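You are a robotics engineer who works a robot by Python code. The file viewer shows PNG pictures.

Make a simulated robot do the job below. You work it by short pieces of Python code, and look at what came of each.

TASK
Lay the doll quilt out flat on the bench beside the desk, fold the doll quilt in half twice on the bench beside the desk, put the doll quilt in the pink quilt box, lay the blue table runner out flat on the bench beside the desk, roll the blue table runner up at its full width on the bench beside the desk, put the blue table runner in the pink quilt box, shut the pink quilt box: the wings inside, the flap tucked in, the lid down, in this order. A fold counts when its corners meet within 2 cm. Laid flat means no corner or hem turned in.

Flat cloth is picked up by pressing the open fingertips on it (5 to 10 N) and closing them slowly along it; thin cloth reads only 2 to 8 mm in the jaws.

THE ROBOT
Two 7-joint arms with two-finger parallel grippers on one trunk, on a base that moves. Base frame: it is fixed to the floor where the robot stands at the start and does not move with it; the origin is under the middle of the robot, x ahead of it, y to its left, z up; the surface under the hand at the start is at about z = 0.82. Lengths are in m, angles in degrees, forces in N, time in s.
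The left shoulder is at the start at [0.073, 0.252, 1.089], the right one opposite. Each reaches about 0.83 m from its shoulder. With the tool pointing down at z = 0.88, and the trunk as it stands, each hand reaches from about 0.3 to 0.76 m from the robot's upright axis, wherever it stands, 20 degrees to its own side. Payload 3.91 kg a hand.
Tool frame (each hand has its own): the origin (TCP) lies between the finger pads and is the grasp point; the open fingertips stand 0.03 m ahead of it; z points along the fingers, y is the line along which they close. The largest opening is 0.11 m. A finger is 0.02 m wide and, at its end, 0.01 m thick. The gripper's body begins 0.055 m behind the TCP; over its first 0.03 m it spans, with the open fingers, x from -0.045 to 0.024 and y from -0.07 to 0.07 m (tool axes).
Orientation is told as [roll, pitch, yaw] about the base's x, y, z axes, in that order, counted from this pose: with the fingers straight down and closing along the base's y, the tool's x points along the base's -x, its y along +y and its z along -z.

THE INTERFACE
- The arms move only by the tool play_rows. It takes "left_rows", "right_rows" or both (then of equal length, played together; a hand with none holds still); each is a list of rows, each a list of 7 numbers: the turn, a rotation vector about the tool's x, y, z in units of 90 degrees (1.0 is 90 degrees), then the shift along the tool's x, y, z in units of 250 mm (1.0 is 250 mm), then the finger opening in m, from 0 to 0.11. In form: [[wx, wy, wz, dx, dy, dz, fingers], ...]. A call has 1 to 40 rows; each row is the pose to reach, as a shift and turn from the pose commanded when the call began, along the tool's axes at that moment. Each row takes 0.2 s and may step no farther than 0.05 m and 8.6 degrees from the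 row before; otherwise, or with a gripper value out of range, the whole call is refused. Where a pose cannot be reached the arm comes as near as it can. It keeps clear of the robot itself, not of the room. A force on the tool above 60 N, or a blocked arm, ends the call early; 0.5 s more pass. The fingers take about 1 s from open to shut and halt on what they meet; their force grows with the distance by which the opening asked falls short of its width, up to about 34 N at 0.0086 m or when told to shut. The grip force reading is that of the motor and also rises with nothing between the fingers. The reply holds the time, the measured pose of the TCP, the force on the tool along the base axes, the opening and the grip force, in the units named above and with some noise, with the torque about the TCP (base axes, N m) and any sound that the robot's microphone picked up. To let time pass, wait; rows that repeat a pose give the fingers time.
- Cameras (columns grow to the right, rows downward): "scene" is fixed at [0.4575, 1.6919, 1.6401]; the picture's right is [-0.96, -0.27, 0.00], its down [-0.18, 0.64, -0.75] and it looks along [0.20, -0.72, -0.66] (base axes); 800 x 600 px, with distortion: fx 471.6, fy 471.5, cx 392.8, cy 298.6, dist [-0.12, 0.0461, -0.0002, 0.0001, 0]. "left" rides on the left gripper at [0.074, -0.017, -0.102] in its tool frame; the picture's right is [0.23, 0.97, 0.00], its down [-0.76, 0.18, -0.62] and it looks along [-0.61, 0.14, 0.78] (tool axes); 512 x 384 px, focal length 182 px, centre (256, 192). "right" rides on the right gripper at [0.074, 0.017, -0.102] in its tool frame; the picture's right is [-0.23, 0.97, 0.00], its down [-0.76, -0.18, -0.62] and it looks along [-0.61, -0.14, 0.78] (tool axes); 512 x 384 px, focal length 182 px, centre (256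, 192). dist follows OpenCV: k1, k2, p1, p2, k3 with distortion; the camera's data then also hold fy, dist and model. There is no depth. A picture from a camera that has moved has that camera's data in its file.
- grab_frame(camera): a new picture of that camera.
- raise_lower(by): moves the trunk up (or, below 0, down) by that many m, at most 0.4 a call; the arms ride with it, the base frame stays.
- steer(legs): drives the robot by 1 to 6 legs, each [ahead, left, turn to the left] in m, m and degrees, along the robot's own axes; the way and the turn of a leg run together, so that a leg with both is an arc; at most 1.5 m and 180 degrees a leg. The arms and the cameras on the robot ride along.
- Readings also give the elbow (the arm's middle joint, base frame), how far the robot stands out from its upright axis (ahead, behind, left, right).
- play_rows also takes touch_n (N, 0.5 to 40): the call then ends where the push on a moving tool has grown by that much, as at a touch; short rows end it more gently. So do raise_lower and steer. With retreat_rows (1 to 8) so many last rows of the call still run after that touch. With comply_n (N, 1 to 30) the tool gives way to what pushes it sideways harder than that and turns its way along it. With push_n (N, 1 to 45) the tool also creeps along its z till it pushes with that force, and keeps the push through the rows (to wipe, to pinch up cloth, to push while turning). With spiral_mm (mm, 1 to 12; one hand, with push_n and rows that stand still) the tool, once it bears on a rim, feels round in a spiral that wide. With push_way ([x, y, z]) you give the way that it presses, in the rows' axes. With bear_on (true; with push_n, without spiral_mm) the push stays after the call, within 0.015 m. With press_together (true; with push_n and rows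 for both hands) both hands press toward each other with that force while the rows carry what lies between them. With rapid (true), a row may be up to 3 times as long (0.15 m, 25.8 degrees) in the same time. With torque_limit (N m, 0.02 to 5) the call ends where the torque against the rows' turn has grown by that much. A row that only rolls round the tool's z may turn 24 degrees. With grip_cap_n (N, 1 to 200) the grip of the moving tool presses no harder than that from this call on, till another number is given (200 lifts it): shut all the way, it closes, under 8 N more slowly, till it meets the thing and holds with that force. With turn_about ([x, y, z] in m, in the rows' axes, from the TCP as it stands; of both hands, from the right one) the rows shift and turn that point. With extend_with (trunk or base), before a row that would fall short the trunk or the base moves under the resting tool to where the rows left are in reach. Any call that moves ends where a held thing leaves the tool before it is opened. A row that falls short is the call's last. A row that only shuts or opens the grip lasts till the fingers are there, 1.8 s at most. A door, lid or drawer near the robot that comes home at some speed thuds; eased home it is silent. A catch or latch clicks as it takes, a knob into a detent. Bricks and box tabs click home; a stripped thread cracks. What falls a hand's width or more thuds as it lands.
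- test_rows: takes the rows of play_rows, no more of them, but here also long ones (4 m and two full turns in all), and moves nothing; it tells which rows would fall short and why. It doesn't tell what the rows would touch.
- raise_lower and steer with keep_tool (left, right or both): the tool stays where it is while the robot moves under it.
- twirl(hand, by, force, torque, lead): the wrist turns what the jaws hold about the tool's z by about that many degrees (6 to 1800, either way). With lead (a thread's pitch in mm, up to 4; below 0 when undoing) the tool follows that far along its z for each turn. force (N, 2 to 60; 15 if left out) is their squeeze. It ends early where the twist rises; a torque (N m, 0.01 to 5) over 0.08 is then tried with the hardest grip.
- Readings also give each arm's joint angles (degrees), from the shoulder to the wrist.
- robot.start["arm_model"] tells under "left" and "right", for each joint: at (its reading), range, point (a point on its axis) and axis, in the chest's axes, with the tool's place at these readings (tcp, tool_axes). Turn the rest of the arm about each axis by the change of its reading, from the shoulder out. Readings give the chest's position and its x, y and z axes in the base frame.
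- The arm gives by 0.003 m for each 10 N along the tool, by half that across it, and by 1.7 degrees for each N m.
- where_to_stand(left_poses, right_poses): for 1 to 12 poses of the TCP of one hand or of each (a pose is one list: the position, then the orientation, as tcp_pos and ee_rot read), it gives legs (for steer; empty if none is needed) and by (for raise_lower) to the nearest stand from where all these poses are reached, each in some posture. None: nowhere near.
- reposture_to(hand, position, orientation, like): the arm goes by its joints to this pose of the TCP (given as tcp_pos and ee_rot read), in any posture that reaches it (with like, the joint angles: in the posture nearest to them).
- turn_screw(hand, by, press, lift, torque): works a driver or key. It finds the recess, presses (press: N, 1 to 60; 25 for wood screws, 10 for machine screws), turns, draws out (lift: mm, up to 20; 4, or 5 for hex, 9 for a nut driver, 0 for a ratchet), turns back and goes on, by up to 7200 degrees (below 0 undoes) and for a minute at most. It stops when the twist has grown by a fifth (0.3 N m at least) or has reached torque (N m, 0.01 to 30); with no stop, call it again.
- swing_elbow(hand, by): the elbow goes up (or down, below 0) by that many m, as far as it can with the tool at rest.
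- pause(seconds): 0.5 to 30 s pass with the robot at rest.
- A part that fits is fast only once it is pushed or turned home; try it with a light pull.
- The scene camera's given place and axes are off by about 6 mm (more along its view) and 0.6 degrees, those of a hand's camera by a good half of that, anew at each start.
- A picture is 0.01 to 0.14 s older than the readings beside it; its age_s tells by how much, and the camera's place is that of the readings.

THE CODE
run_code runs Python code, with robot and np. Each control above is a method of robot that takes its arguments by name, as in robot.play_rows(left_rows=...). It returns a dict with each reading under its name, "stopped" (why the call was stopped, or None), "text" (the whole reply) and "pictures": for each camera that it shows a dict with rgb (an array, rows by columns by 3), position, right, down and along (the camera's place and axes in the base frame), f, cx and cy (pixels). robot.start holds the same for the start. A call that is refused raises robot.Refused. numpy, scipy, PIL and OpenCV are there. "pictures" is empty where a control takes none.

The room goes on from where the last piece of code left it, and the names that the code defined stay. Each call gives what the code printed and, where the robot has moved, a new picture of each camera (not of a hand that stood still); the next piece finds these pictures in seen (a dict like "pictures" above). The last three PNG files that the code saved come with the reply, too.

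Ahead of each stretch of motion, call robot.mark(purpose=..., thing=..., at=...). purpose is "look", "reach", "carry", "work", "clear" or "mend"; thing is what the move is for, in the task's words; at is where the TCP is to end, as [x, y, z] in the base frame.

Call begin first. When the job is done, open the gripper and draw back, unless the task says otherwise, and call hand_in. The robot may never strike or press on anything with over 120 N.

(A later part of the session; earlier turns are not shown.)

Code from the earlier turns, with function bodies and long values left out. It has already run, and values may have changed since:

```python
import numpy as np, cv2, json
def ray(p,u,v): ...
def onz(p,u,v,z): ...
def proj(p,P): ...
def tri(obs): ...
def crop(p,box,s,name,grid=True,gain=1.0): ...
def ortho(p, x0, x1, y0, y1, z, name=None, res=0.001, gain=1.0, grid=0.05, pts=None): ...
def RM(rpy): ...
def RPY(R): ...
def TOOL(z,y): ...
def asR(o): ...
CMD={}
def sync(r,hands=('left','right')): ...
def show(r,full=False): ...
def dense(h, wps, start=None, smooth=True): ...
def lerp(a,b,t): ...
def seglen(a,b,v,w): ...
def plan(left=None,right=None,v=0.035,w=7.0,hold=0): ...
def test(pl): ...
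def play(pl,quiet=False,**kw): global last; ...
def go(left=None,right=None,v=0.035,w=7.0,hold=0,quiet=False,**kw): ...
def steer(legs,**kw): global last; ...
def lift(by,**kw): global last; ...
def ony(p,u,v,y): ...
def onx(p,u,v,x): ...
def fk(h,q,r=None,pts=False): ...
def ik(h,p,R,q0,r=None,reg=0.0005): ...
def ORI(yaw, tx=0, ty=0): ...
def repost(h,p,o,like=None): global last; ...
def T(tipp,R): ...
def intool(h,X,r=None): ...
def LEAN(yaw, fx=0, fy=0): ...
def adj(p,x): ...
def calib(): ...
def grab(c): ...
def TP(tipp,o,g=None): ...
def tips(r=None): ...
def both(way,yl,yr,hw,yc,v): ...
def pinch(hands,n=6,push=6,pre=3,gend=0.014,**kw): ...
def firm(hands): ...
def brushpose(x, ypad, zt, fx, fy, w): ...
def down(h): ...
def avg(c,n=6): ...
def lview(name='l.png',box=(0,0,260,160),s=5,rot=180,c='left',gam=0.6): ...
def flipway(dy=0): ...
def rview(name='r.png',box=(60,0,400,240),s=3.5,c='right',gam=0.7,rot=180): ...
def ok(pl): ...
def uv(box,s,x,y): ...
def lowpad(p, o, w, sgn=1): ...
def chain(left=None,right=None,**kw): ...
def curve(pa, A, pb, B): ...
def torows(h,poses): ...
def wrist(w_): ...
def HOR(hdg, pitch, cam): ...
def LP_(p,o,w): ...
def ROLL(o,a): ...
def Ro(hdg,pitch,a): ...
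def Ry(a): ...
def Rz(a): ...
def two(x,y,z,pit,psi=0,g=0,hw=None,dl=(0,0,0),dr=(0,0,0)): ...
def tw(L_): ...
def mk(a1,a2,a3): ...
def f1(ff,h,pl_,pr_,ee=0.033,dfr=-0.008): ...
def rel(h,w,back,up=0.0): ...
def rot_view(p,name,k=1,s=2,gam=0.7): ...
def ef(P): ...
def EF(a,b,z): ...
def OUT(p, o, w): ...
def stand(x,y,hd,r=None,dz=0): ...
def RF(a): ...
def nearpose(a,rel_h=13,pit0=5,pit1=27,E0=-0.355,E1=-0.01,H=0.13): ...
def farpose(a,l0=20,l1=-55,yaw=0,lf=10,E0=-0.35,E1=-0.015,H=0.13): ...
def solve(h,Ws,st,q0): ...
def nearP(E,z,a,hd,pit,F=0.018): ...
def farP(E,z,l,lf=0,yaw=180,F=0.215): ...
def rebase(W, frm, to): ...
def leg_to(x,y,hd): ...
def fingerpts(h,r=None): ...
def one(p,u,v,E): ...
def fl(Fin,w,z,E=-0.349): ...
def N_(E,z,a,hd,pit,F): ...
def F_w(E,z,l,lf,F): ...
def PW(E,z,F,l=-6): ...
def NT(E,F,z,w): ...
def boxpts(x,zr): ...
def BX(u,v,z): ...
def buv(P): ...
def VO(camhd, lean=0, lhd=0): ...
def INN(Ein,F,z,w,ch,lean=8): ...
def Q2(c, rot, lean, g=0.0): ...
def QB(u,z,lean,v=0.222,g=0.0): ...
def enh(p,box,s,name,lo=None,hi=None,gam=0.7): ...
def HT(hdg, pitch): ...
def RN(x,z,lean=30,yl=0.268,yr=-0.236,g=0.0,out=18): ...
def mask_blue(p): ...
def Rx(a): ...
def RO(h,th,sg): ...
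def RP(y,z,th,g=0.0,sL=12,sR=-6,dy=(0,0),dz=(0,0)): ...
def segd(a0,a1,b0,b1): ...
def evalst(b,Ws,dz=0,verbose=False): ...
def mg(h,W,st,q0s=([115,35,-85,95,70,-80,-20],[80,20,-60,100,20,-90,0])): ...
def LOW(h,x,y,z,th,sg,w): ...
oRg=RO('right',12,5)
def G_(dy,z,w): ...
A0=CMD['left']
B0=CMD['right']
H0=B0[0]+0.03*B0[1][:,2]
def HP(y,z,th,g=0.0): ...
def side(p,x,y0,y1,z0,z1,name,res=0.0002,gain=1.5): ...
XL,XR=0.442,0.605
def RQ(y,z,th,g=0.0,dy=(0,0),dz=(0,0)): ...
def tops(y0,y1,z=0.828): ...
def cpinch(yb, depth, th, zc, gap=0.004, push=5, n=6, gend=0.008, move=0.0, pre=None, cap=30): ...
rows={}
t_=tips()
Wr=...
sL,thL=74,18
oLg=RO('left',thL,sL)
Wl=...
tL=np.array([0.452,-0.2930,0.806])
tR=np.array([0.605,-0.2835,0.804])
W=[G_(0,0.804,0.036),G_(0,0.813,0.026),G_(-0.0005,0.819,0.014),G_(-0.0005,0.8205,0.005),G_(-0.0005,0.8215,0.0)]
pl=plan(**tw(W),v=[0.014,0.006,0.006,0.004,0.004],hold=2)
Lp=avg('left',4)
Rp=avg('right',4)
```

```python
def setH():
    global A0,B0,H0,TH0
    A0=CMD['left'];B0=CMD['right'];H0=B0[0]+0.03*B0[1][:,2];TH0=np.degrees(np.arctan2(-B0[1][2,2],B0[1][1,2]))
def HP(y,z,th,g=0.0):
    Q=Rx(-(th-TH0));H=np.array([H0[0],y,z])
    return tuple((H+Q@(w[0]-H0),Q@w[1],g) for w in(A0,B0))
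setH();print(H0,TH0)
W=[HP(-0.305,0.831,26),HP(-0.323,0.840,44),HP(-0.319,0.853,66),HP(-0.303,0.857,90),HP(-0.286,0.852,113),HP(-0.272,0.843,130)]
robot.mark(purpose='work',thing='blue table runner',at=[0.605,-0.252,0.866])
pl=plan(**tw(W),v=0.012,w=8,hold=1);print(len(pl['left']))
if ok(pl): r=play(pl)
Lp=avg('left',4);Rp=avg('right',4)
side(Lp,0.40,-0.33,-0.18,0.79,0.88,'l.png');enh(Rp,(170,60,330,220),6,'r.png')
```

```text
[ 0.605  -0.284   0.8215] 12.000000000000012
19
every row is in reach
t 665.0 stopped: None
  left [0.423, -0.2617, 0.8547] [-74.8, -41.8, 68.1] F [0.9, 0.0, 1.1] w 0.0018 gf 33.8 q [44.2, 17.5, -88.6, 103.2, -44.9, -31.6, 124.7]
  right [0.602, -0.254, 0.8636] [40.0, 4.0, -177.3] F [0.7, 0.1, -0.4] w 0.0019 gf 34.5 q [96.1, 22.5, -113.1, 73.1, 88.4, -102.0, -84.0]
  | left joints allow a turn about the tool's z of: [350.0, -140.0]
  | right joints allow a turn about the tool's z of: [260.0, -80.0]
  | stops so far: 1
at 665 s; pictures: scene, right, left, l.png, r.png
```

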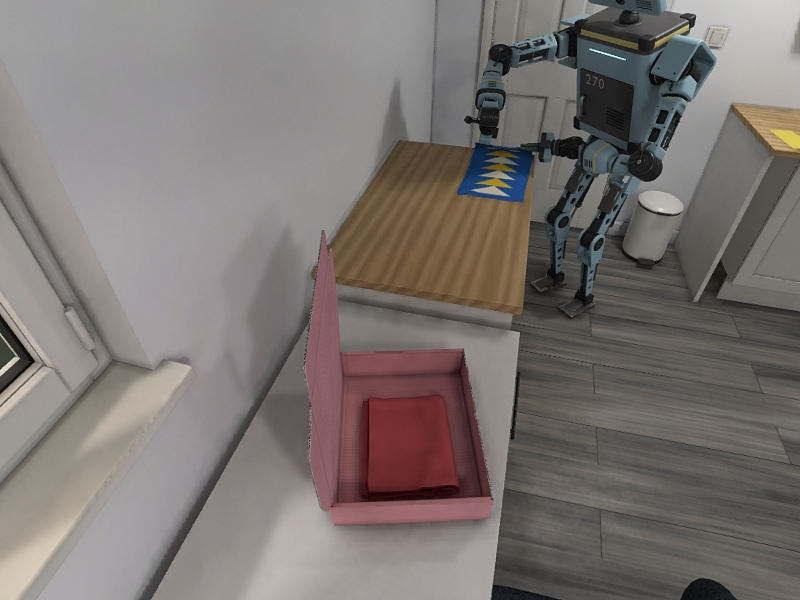

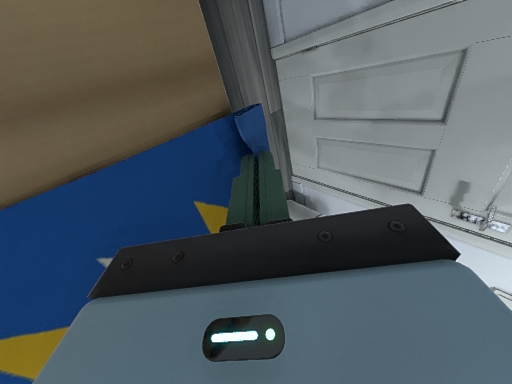

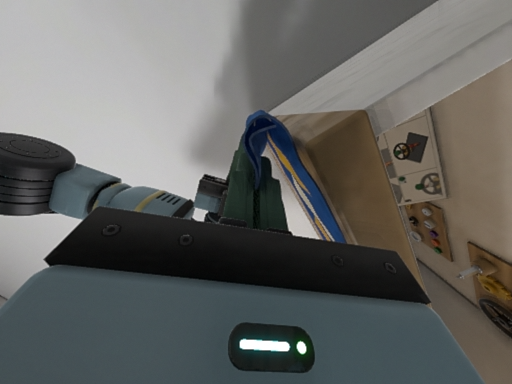

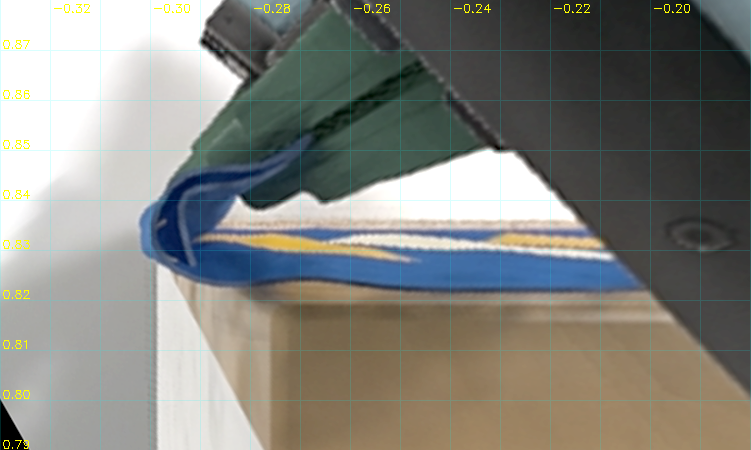

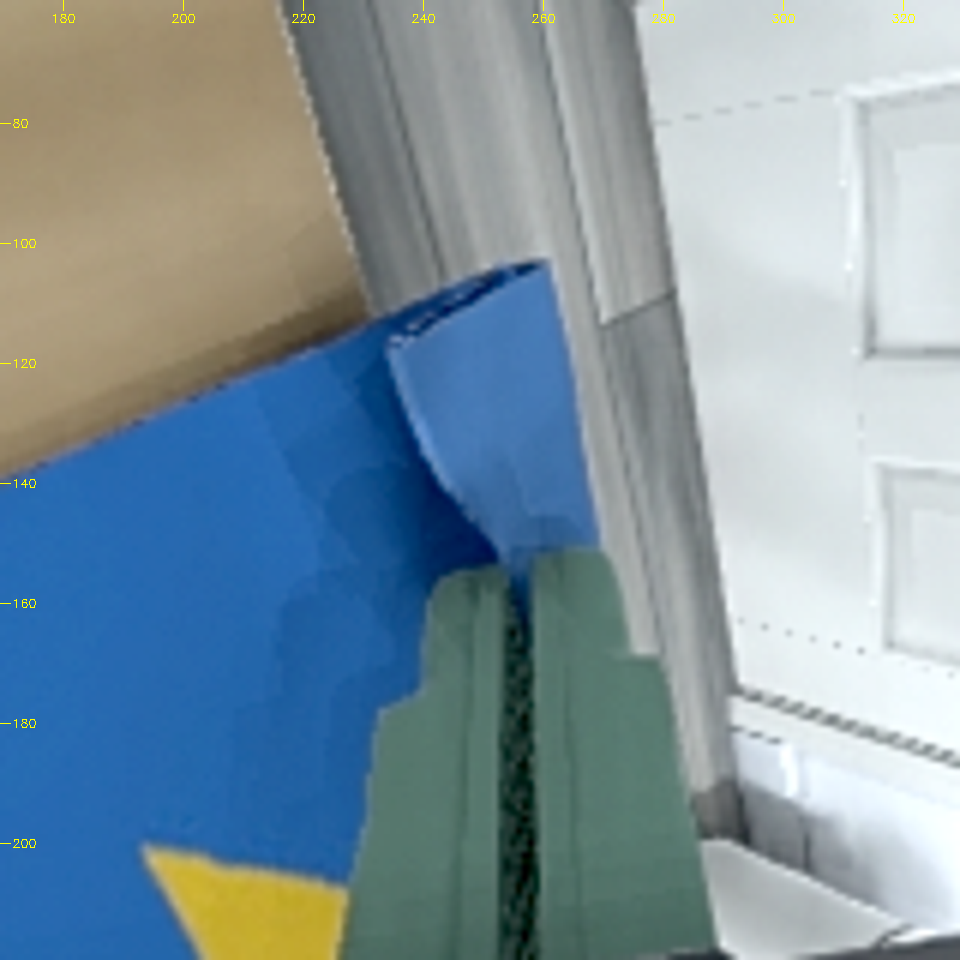

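```python
def release_and_return(Hy,Hz,th,wrel=0.016,wnext=0.04,thR=16,go_=True):
    global oRg
    w1=HP(Hy,Hz,th)
    (pL,RL,_),(pR,RR,_)=w1
    upL=RL[:,1]*np.sign(RL[2,1]);upR=RR[:,1]*np.sign(RR[2,1]);a=pL+0.03*RL[:,2];b=pR+0.03*RR[:,2]
    oRg=RO('right',thR,5)
    Wl=[w1[0],TP(a+upL*(wrel/2-0.001),RL,wrel),TP(a+upL*wrel/2+[-0.035,0.008,0.003],RL,wrel+0.002),TP([0.385,-0.262,0.858],RO('left',112,sL),0.026),TP([0.384,-0.283,0.853],RO('left',66,sL),0.034),LP_([0.387,-0.299,0.818],RO('left',thL+12,sL+3),wnext),LP_([0.40,-0.300,0.803],oLg,wnext)]
    Wr=[w1[1],TP(b+upR*(wrel/2-0.001),RR,wrel),TP(b+upR*wrel/2-RR[:,2]*0.022+[0,0.002,0],RR,wrel+0.004),TP([XR,-0.265,0.878],RO('right',100,2),0.026),TP([XR,-0.308,0.866],RO('right',58,3),0.034),LP_([XR,-0.322,0.815],RO('right',thR+8,5),wnext),LP_([XR,-0.308,0.800],oRg,wnext)]
    pl=plan(left=Wl,right=Wr,v=[0.006,0.004,0.014,0.025,0.03,0.03,0.016],w=8.3);print(len(pl['left']))
    if ok(pl) and go_: return play(pl)
robot.mark(purpose='work',thing='blue table runner',at=[0.60,-0.33,0.83])
r=release_and_return(-0.261,0.841,133)
Lp=avg('left',4);Rp=avg('right',4);S=avg('scene',4)
side(Lp,0.40,-0.33,-0.18,0.78,0.87,'l.png');enh(Rp,(200,70,320,200),7,'r.png');enh(S,(455,130,545,210),10,'s.png')
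```

```text
25
every row is in reach
t 671.2 stopped: None
  left [0.3714, -0.303, 0.8241] [84.8, -17.1, -73.3] F [-0.1, -0.3, 0.9] w 0.0395 gf 0.1 q [50.8, 0.7, -120.0, 93.6, -55.3, -86.6, 30.9]
  right [0.6016, -0.3324, 0.826] [-73.9, 1.3, 175.2] F [-0.6, -0.5, 0.1] w 0.0398 gf 0.0 q [0.8, 56.3, -22.2, 102.1, -16.4, 17.1, -35.3]
  | left joints allow a turn about the tool's z of: [140.0, -150.0]
  | right joints allow a turn about the tool's z of: [270.0, -180.0]
  | stops so far: 1
at 671 s; pictures: scene, right, left, l.png, r.png, s.png
```

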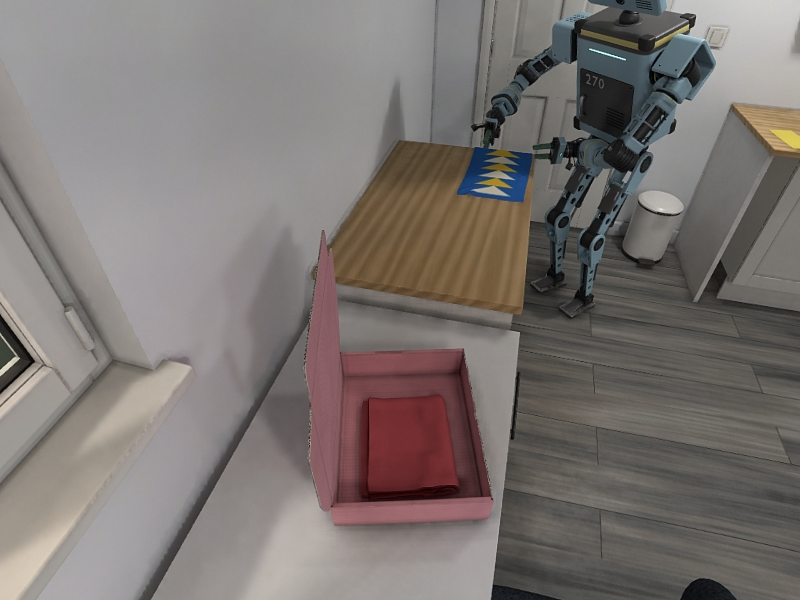

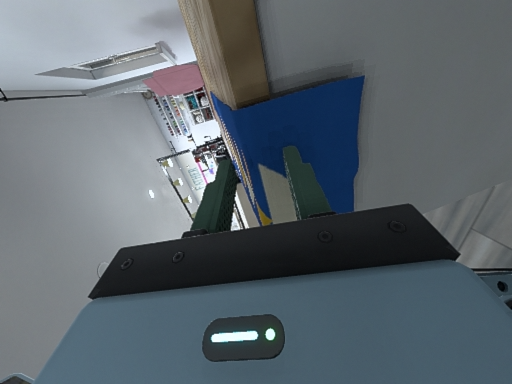

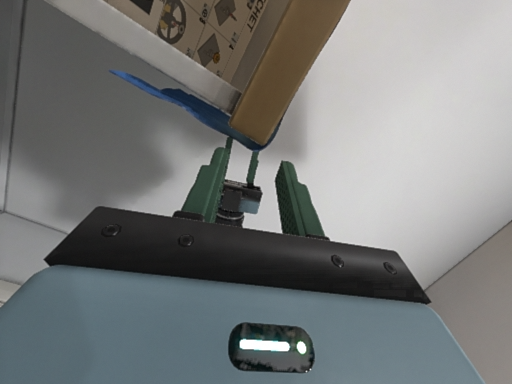

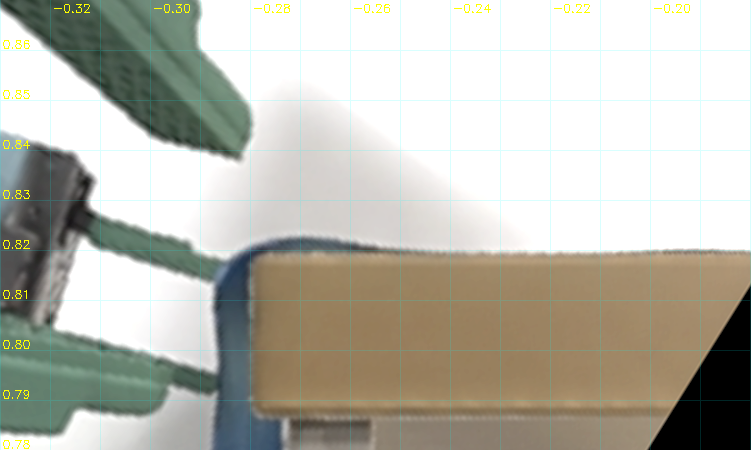

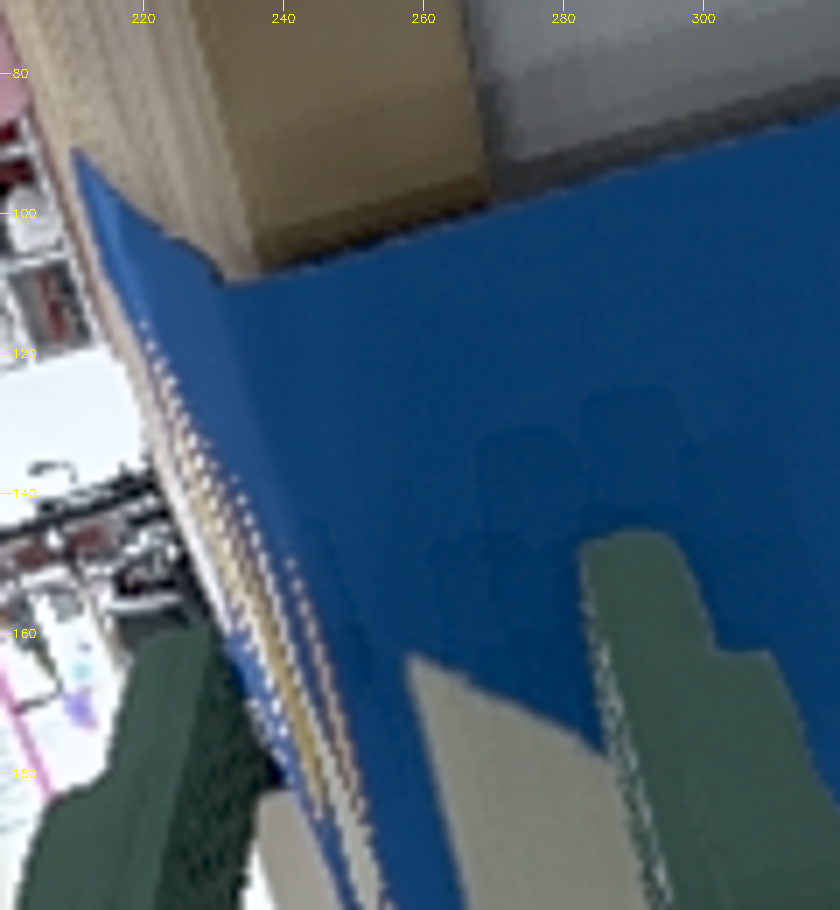

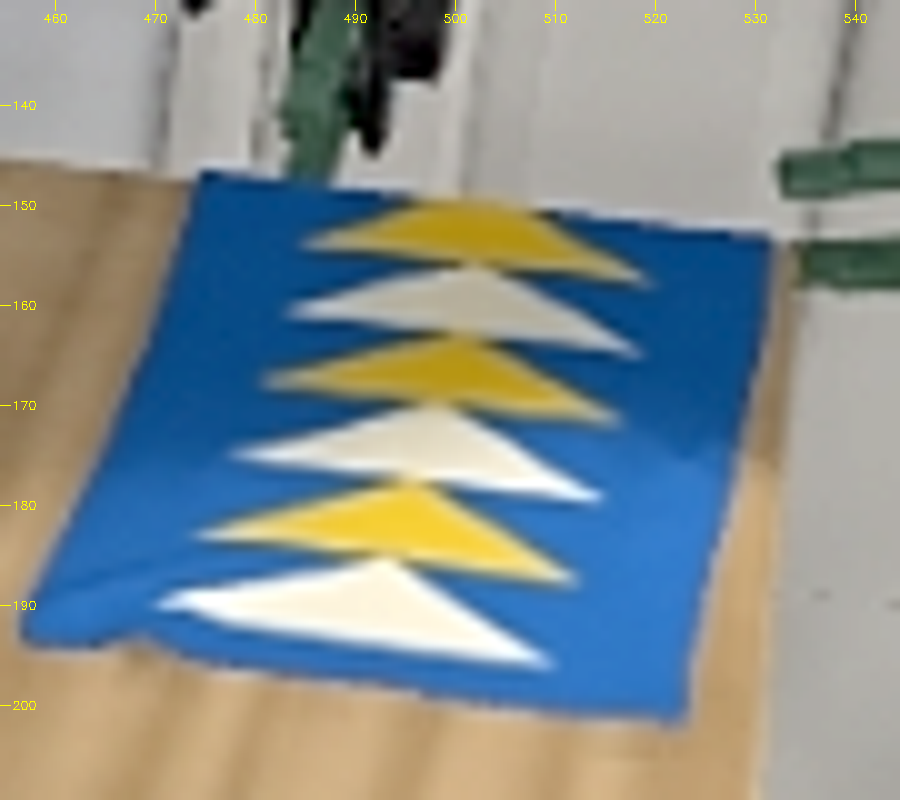

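```python
for p in [(485,154),(520,157.8),(483.5,160.7),(519,165),(457,193),(523,202.5)]: print(p,np.round(onz(S,*p,0.822),4))
for p in [(484.5,156),(518,160)]: print('before',p,np.round(onz(S,*p,0.822),4))
print('far corner',ony(Rp,364,76,-0.285),'near',onx(Lp,111,72,0.40))
print('tri corner',ony(Rp,258,163,-0.287))
```

```text
(485, 154) [ 0.5909 -0.212   0.822 ]
(520, 157.8) [ 0.446  -0.2165  0.822 ]
(483.5, 160.7) [ 0.589 -0.144  0.822]
(519, 165) [ 0.4457 -0.1449  0.822 ]
(457, 193) [0.6484 0.1574 0.822 ]
(523, 202.5) [0.4128 0.1613 0.822 ]
before (484.5, 156) [ 0.5905 -0.1913  0.822 ]
before (518, 160) [ 0.4527 -0.1921  0.822 ]
far corner [ 0.6453 -0.285   0.7056] near [ 0.4    -0.2893  0.7062]
tri corner [ 0.6002 -0.287   0.8134]
at 671 s; pictures: none, as the robot has not moved
```

```python
robot.mark(purpose='mend',thing='blue table runner',at=[0.52,-0.135,0.852])
oF=VO(-90,14,90)
Wr=[LP_([XR,-0.325,0.835],RO('right',28,5),0.045),TP([0.57,-0.285,0.885],lerp((np.zeros(3),RO('right',45,5),0),(np.zeros(3),oF,0),0.4)[1],0.08),TP([0.525,-0.232,0.86],oF,0.108),TP([0.521,-0.225,0.831],oF,0.108)]
cL=LP_([0.384,-0.305,0.803],oLg,0.04)
pl=plan(left=[cL,cL,cL,cL],right=Wr,v=[0.025,0.03,0.03,0.012],w=8.3);print(len(pl['left']))
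if ok(pl):
    r=play(pl,quiet=True)
    p,R_,g=CMD['right']
    rows=[(p,R_,g)]*4+[(p+[0.003*(k+1)/12,0.098*(k+1)/12,0],R_,g) for k in range(12)]
    if ok({'right':rows}): r=play({'right':rows},push_n=5)
print(tips())
Lp=avg('left',4);Rp=avg('right',4);S=avg('scene',4)
side(Lp,0.40,-0.33,-0.18,0.78,0.87,'l.png');ortho(Rp,0.35,0.70,-0.33,-0.05,0.821,'o.png',res=0.0004,gain=1.4);enh(S,(450,130,550,230),9,'s.png')
```

```text
18
every row is in reach
every row is in reach
t 678.9 stopped: None
  left [0.3547, -0.3085, 0.8249] [84.7, -17.1, -73.2] F [0.0, 0.7, -0.5] w 0.0395 gf 0.2 q [49.5, 1.6, -120.9, 95.3, -56.9, -88.2, 30.1]
  right [0.5241, -0.1355, 0.8531] [0.0, -13.9, 89.9] F [1.2, -0.5, 4.1] w 0.1077 gf 0.1 q [61.4, 28.4, -61.0, 96.5, 49.9, -83.4, 10.0]
  | right joints allow a turn about the tool's z of: [200.0, -200.0]
  | stops so far: 1
{'left': array([ 0.3835, -0.3006,  0.8223]), 'right': array([ 0.5241, -0.1283,  0.824 ])}
at 682 s; pictures: scene, right, left, l.png, o.png, s.png
```

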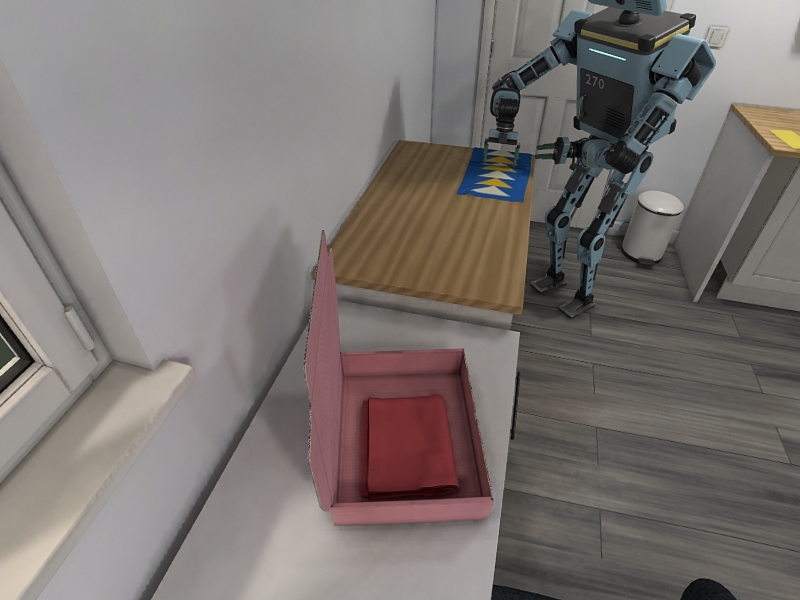

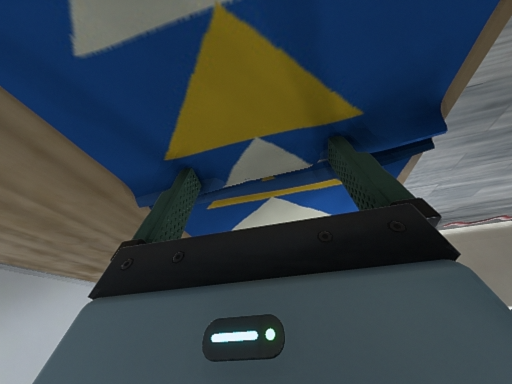

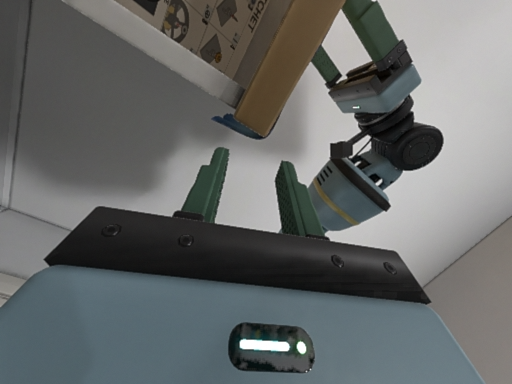

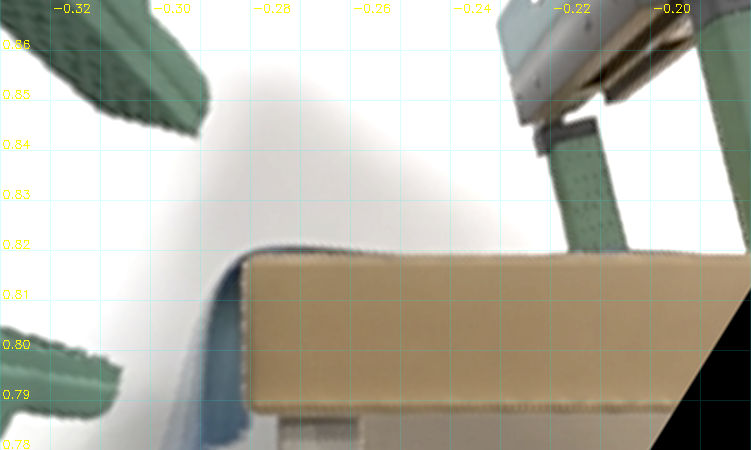

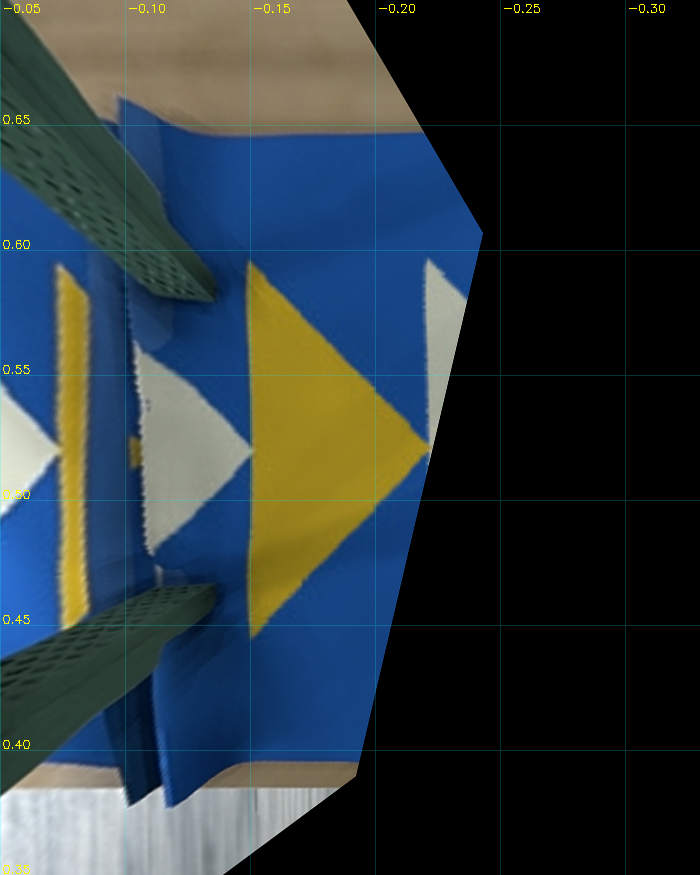

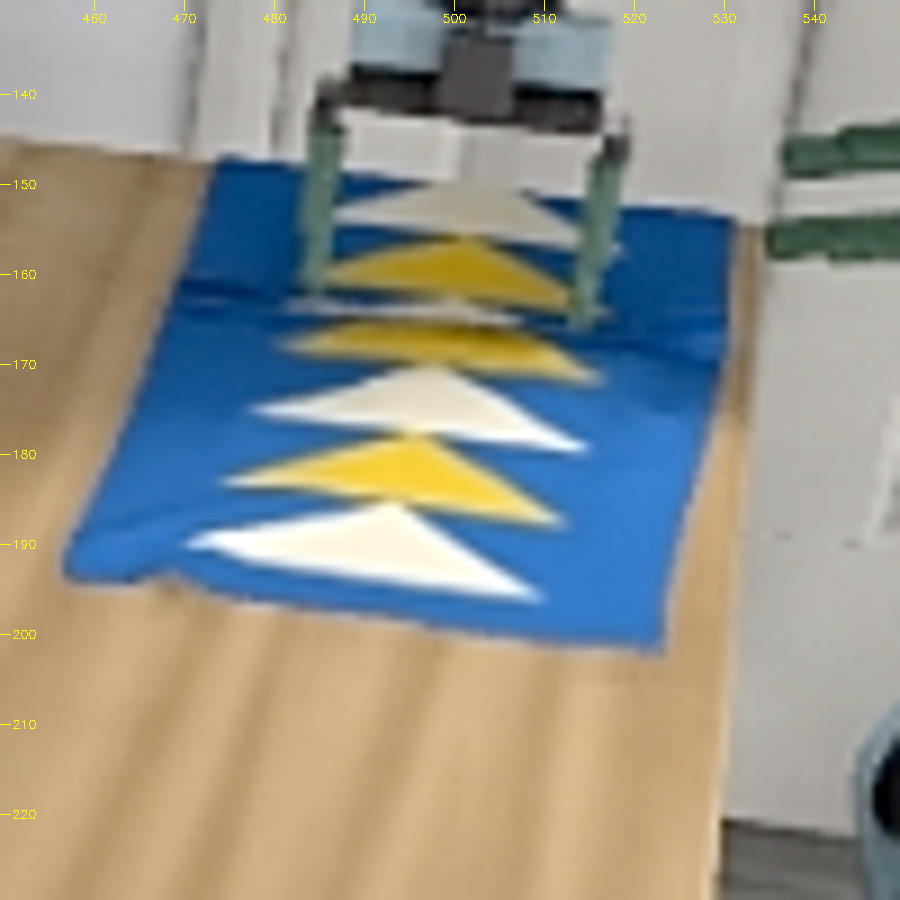

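```python
robot.mark(purpose='mend',thing='blue table runner',at=[0.51,0.20,0.85])
oD=HOR(35,52,'L');t_=tips()
Wl=[TP([0.375,-0.285,0.875],RO('left',35,66),0.03),TP([0.44,-0.08,0.90],HOR(30,42,'L'),0.0),TP([0.522,0.105,0.86],oD,0.0),TP([0.526,0.112,0.833],oD,0.0)]
Wr=[TP(t_['right']+[0,-0.008,0.03],oF,0.10),TP([0.575,-0.28,0.89],lerp((np.zeros(3),RO('right',45,5),0),(np.zeros(3),oF,0),0.4)[1],0.07),LP_([XR,-0.33,0.83],RO('right',24,5),0.045),LP_([XR,-0.322,0.797],RO('right',12,5),0.045)]
pl=plan(left=Wl,right=Wr,v=[0.025,0.04,0.04,0.012],w=8.3);print(len(pl['left']))
chain(left=Wl+[TP([0.526,0.205,0.829],oD,0.0)])
if ok(pl):
    r=play(pl,quiet=True)
    p,R_,g=CMD['left']
    rows=[(p,R_,g)]*4+[(p+[0,0.086*(k+1)/10,0],R_,g) for k in range(10)]
    if ok({'left':rows}): r=play({'left':rows},push_n=5,push_way=down('left'))
print(tips())
Lp=avg('left',4);Rp=avg('right',4);S=avg('scene',4)
enh(Rp,(200,70,320,200),7,'r.png');enh(S,(450,130,550,230),9,'s.png')
```

```text
20
13 left hand would fall short: row 2 (row 2: the arm would meet the robot's body; short by 0.025 m and 8.0 degrees; another posture of the arm reaches the last pose; with extend_with the robot looks for a place from which the rows are in reach)
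left hand would fall short: row 2, 3 (row 2: the arm would meet the robot's body; short by 0.005 m and 2.0 degrees; another posture of the arm reaches the last pose; with extend_with the robot looks for a place from which the rows are in reach)
{'left': array([ 0.3835, -0.3006,  0.8223]), 'right': array([ 0.5241, -0.1283,  0.824 ])}
at 682 s; pictures: scene, r.png, s.png
```

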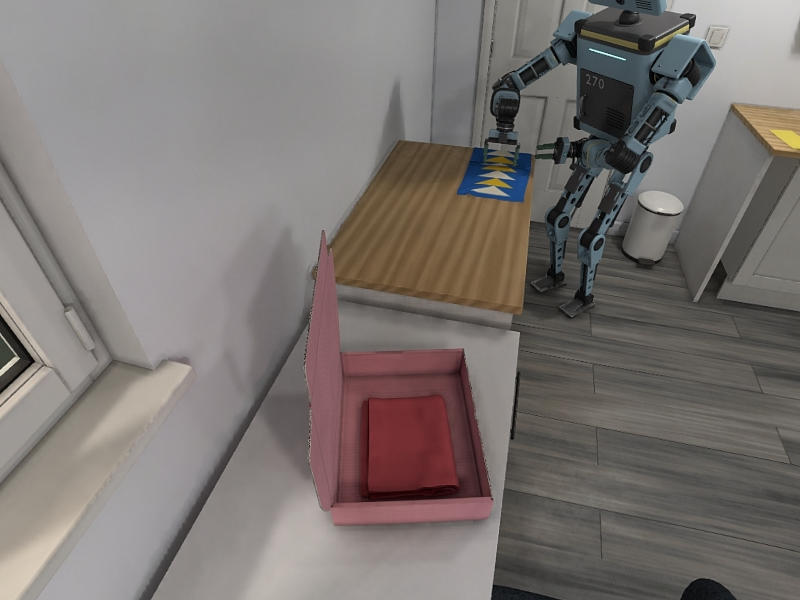

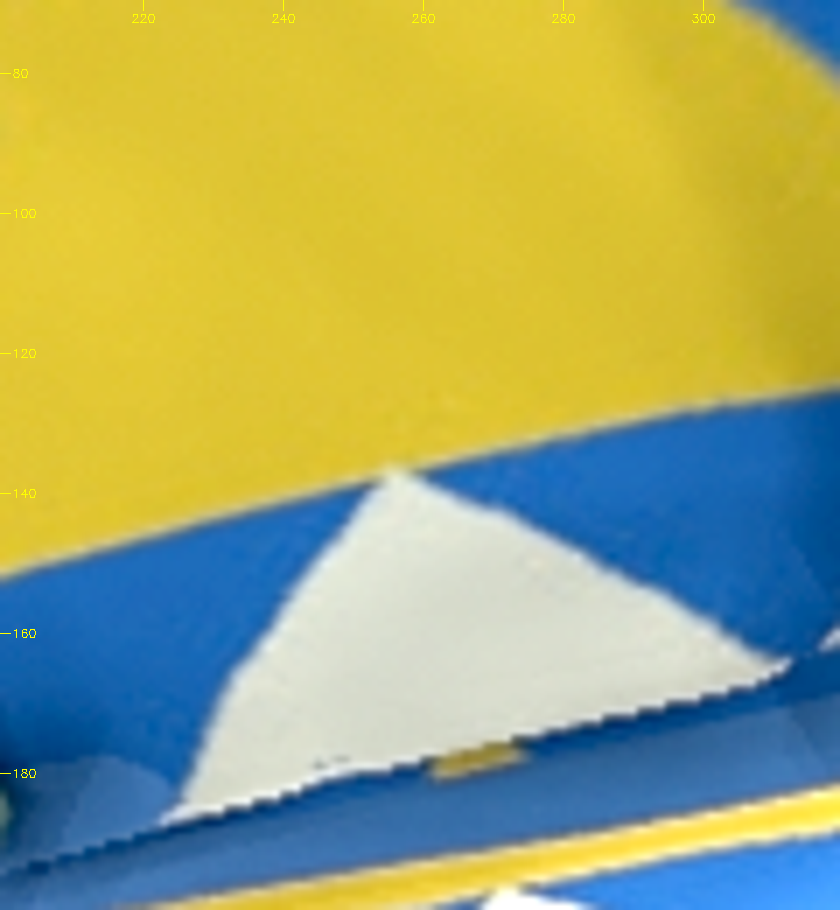

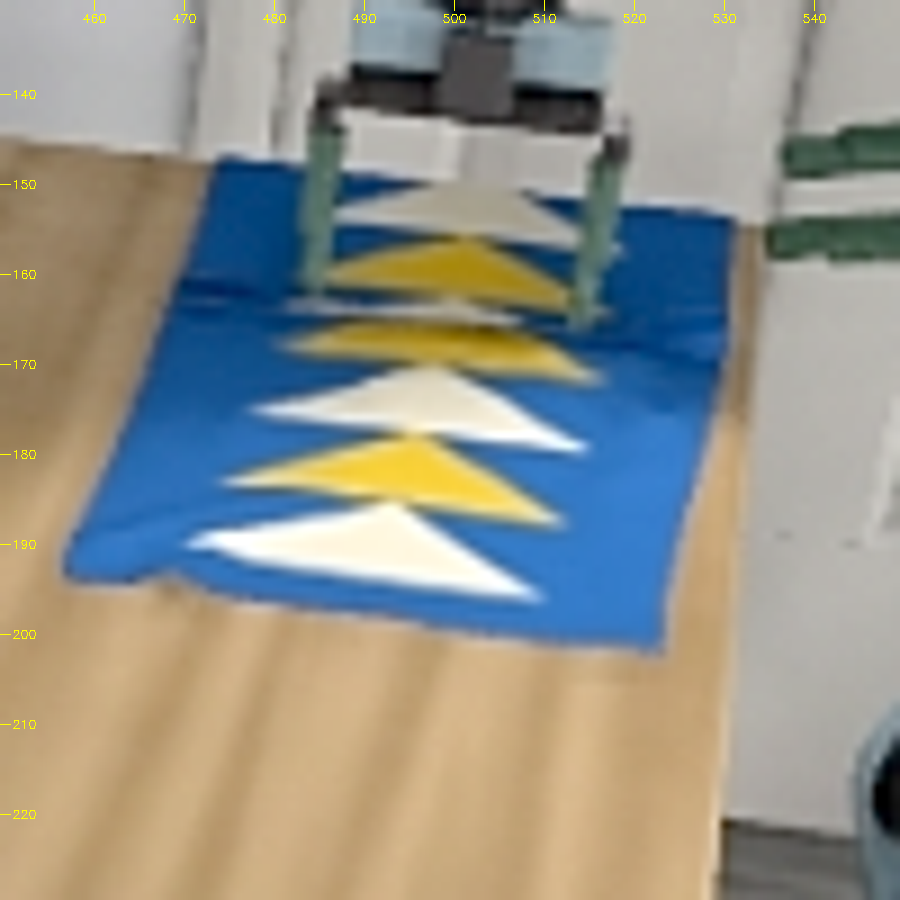

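```python
Wl=[TP([0.385,-0.278,0.868],RO('left',42,76),0.03),TP([0.41,-0.08,0.90],HOR(22,38,'L'),0.0),TP([0.522,0.105,0.86],oD,0.0),TP([0.526,0.112,0.833],oD,0.0)]
pl=plan(left=Wl,right=Wr,v=[0.025,0.04,0.04,0.012],w=8.3);print(len(pl['left']))
if ok(pl):
    r=play(pl,quiet=True)
    p,R_,g=CMD['left']
    rows=[(p,R_,g)]*4+[(p+[0,0.086*(k+1)/10,0],R_,g) for k in range(10)]
    if ok({'left':rows}): r=play({'left':rows},push_n=5,push_way=down('left'))
print(tips())
Lp=avg('left',4);Rp=avg('right',4);S=avg('scene',4)
enh(Rp,(200,70,320,200),7,'r.png');enh(S,(450,130,550,230),9,'s.png')
```

```text
20
every row is in reach
every row is in reach
t 690.0 stopped: None
  left [0.5112, 0.1855, 0.8504] [38.0, 0.1, -54.9] F [-0.1, -1.9, 4.3] w 0.0 gf 0.0 q [88.5, 13.3, -100.8, 50.7, 55.2, -38.2, -40.3]
  right [0.6031, -0.3467, 0.8234] [-77.9, 1.0, 174.9] F [-0.2, -1.2, 0.3] w 0.0452 gf 0.1 q [-4.7, 48.1, -11.3, 99.2, -29.8, 25.7, -27.0]
  | left joints allow a turn about the tool's z of: [140.0, -270.0]
  | stops so far: 1
{'left': array([0.5263, 0.1962, 0.8268]), 'right': array([ 0.6058, -0.3175,  0.8171])}
at 691 s; pictures: scene, right, left, r.png, s.png
```

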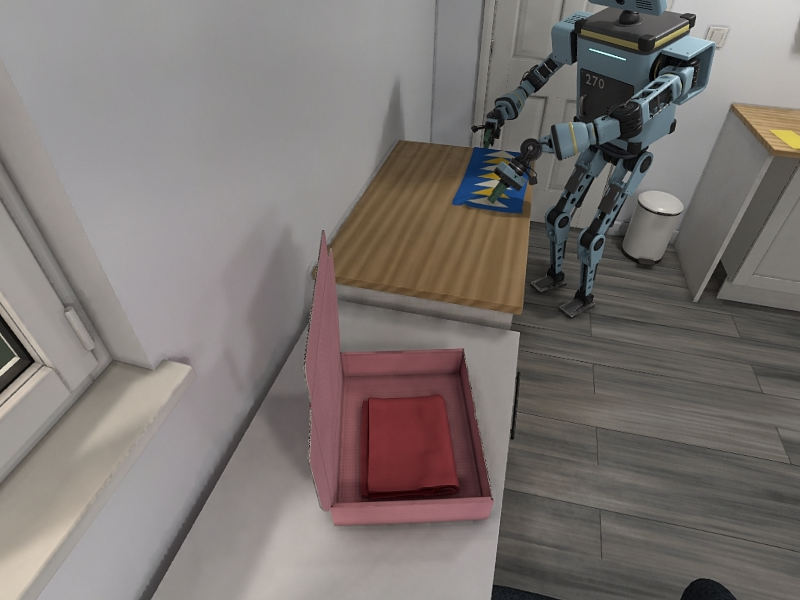

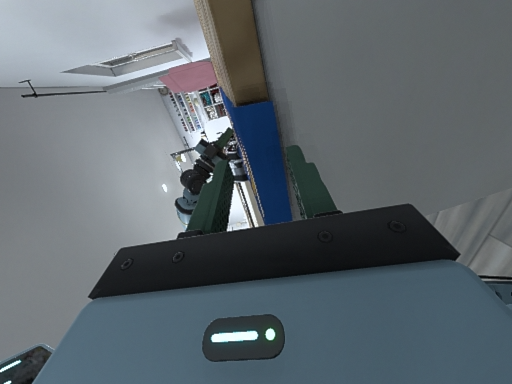

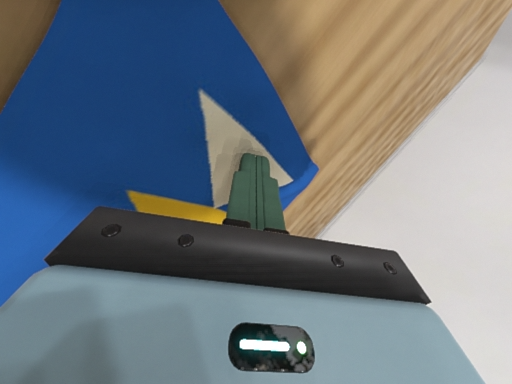

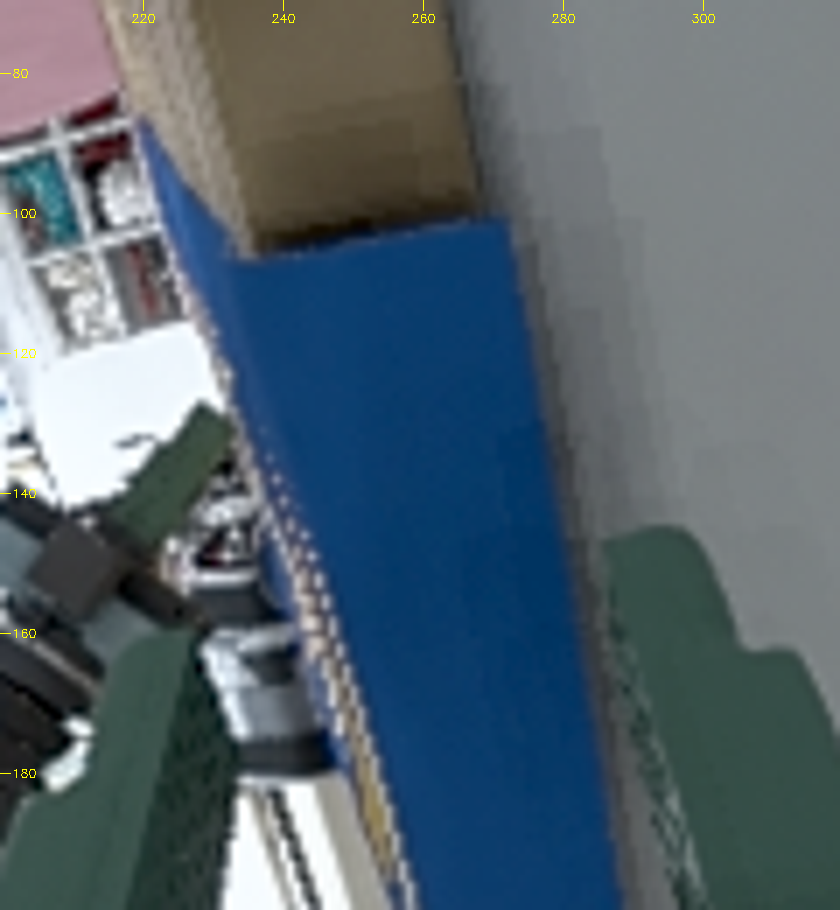

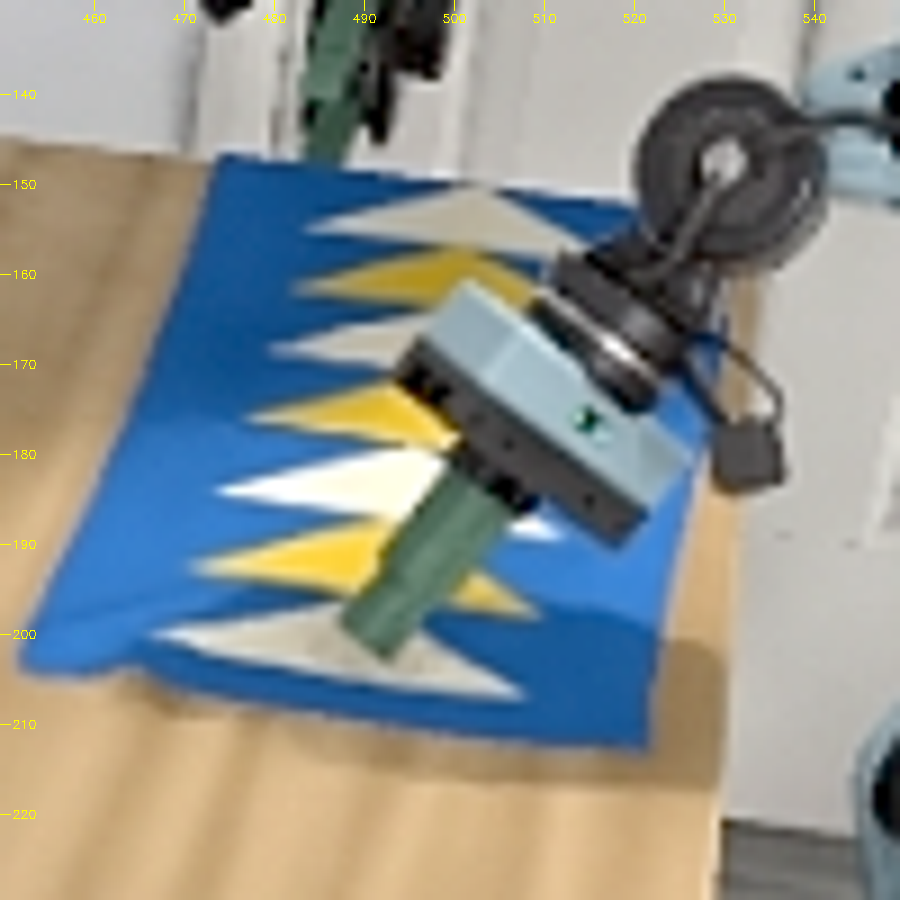

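```python
print(ony(Rp,272,101,-0.288))
p,R_,g=CMD['left']
r=play({'left':[(p+[0,0.0145*(k+1)/3,0],R_,g) for k in range(3)]},push_n=5,push_way=down('left'),quiet=True)
t_=tips();print(t_)
robot.mark(purpose='reach',thing='blue table runner',at=[0.37,-0.303,0.825])
Wl=[TP(t_['left']+[-0.005,-0.005,0.035],oD,0.0),TP([0.41,-0.08,0.90],HOR(22,38,'L'),0.02),TP([0.385,-0.278,0.868],RO('left',42,76),0.04),LP_([0.386,-0.300,0.812],RO('left',thL+8,sL+3),0.045),LP_([0.393,-0.301,0.797],oLg,0.045)]
pl=plan(left=Wl,v=[0.02,0.045,0.045,0.03,0.015],w=8.3);print(len(pl['left']))
if ok(pl): r=play(pl)
Lp=avg('left',4);Rp=avg('right',4);S=avg('scene',4)
side(Lp,0.40,-0.33,-0.18,0.78,0.87,'l.png');enh(Rp,(200,70,320,200),7,'r.png');ortho(S,0.33,0.72,-0.33,0.36,0.821,'o.png',res=0.0007,gain=1.4)
```

```text
[ 0.6445 -0.288   0.7888]
{'left': array([0.527 , 0.2092, 0.8268]), 'right': array([ 0.6059, -0.3175,  0.8171])}
19
every row is in reach
t 696.8 stopped: None
  left [0.3623, -0.3011, 0.8207] [84.4, -17.2, -73.2] F [0.2, 0.5, 0.7] w 0.0449 gf 0.1 q [47.1, 3.6, -116.6, 94.4, -59.3, -83.5, 29.2]
  right [0.6032, -0.3464, 0.8233] [-77.8, 0.9, 174.9] F [-0.2, -0.4, -0.4] w 0.0452 gf 0.0 q [-4.6, 48.0, -11.4, 99.0, -29.9, 25.8, -27.0]
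  | left joints allow a turn about the tool's z of: [170.0, -150.0]
  | stops so far: 1
at 697 s; pictures: scene, left, l.png, r.png, o.png
```

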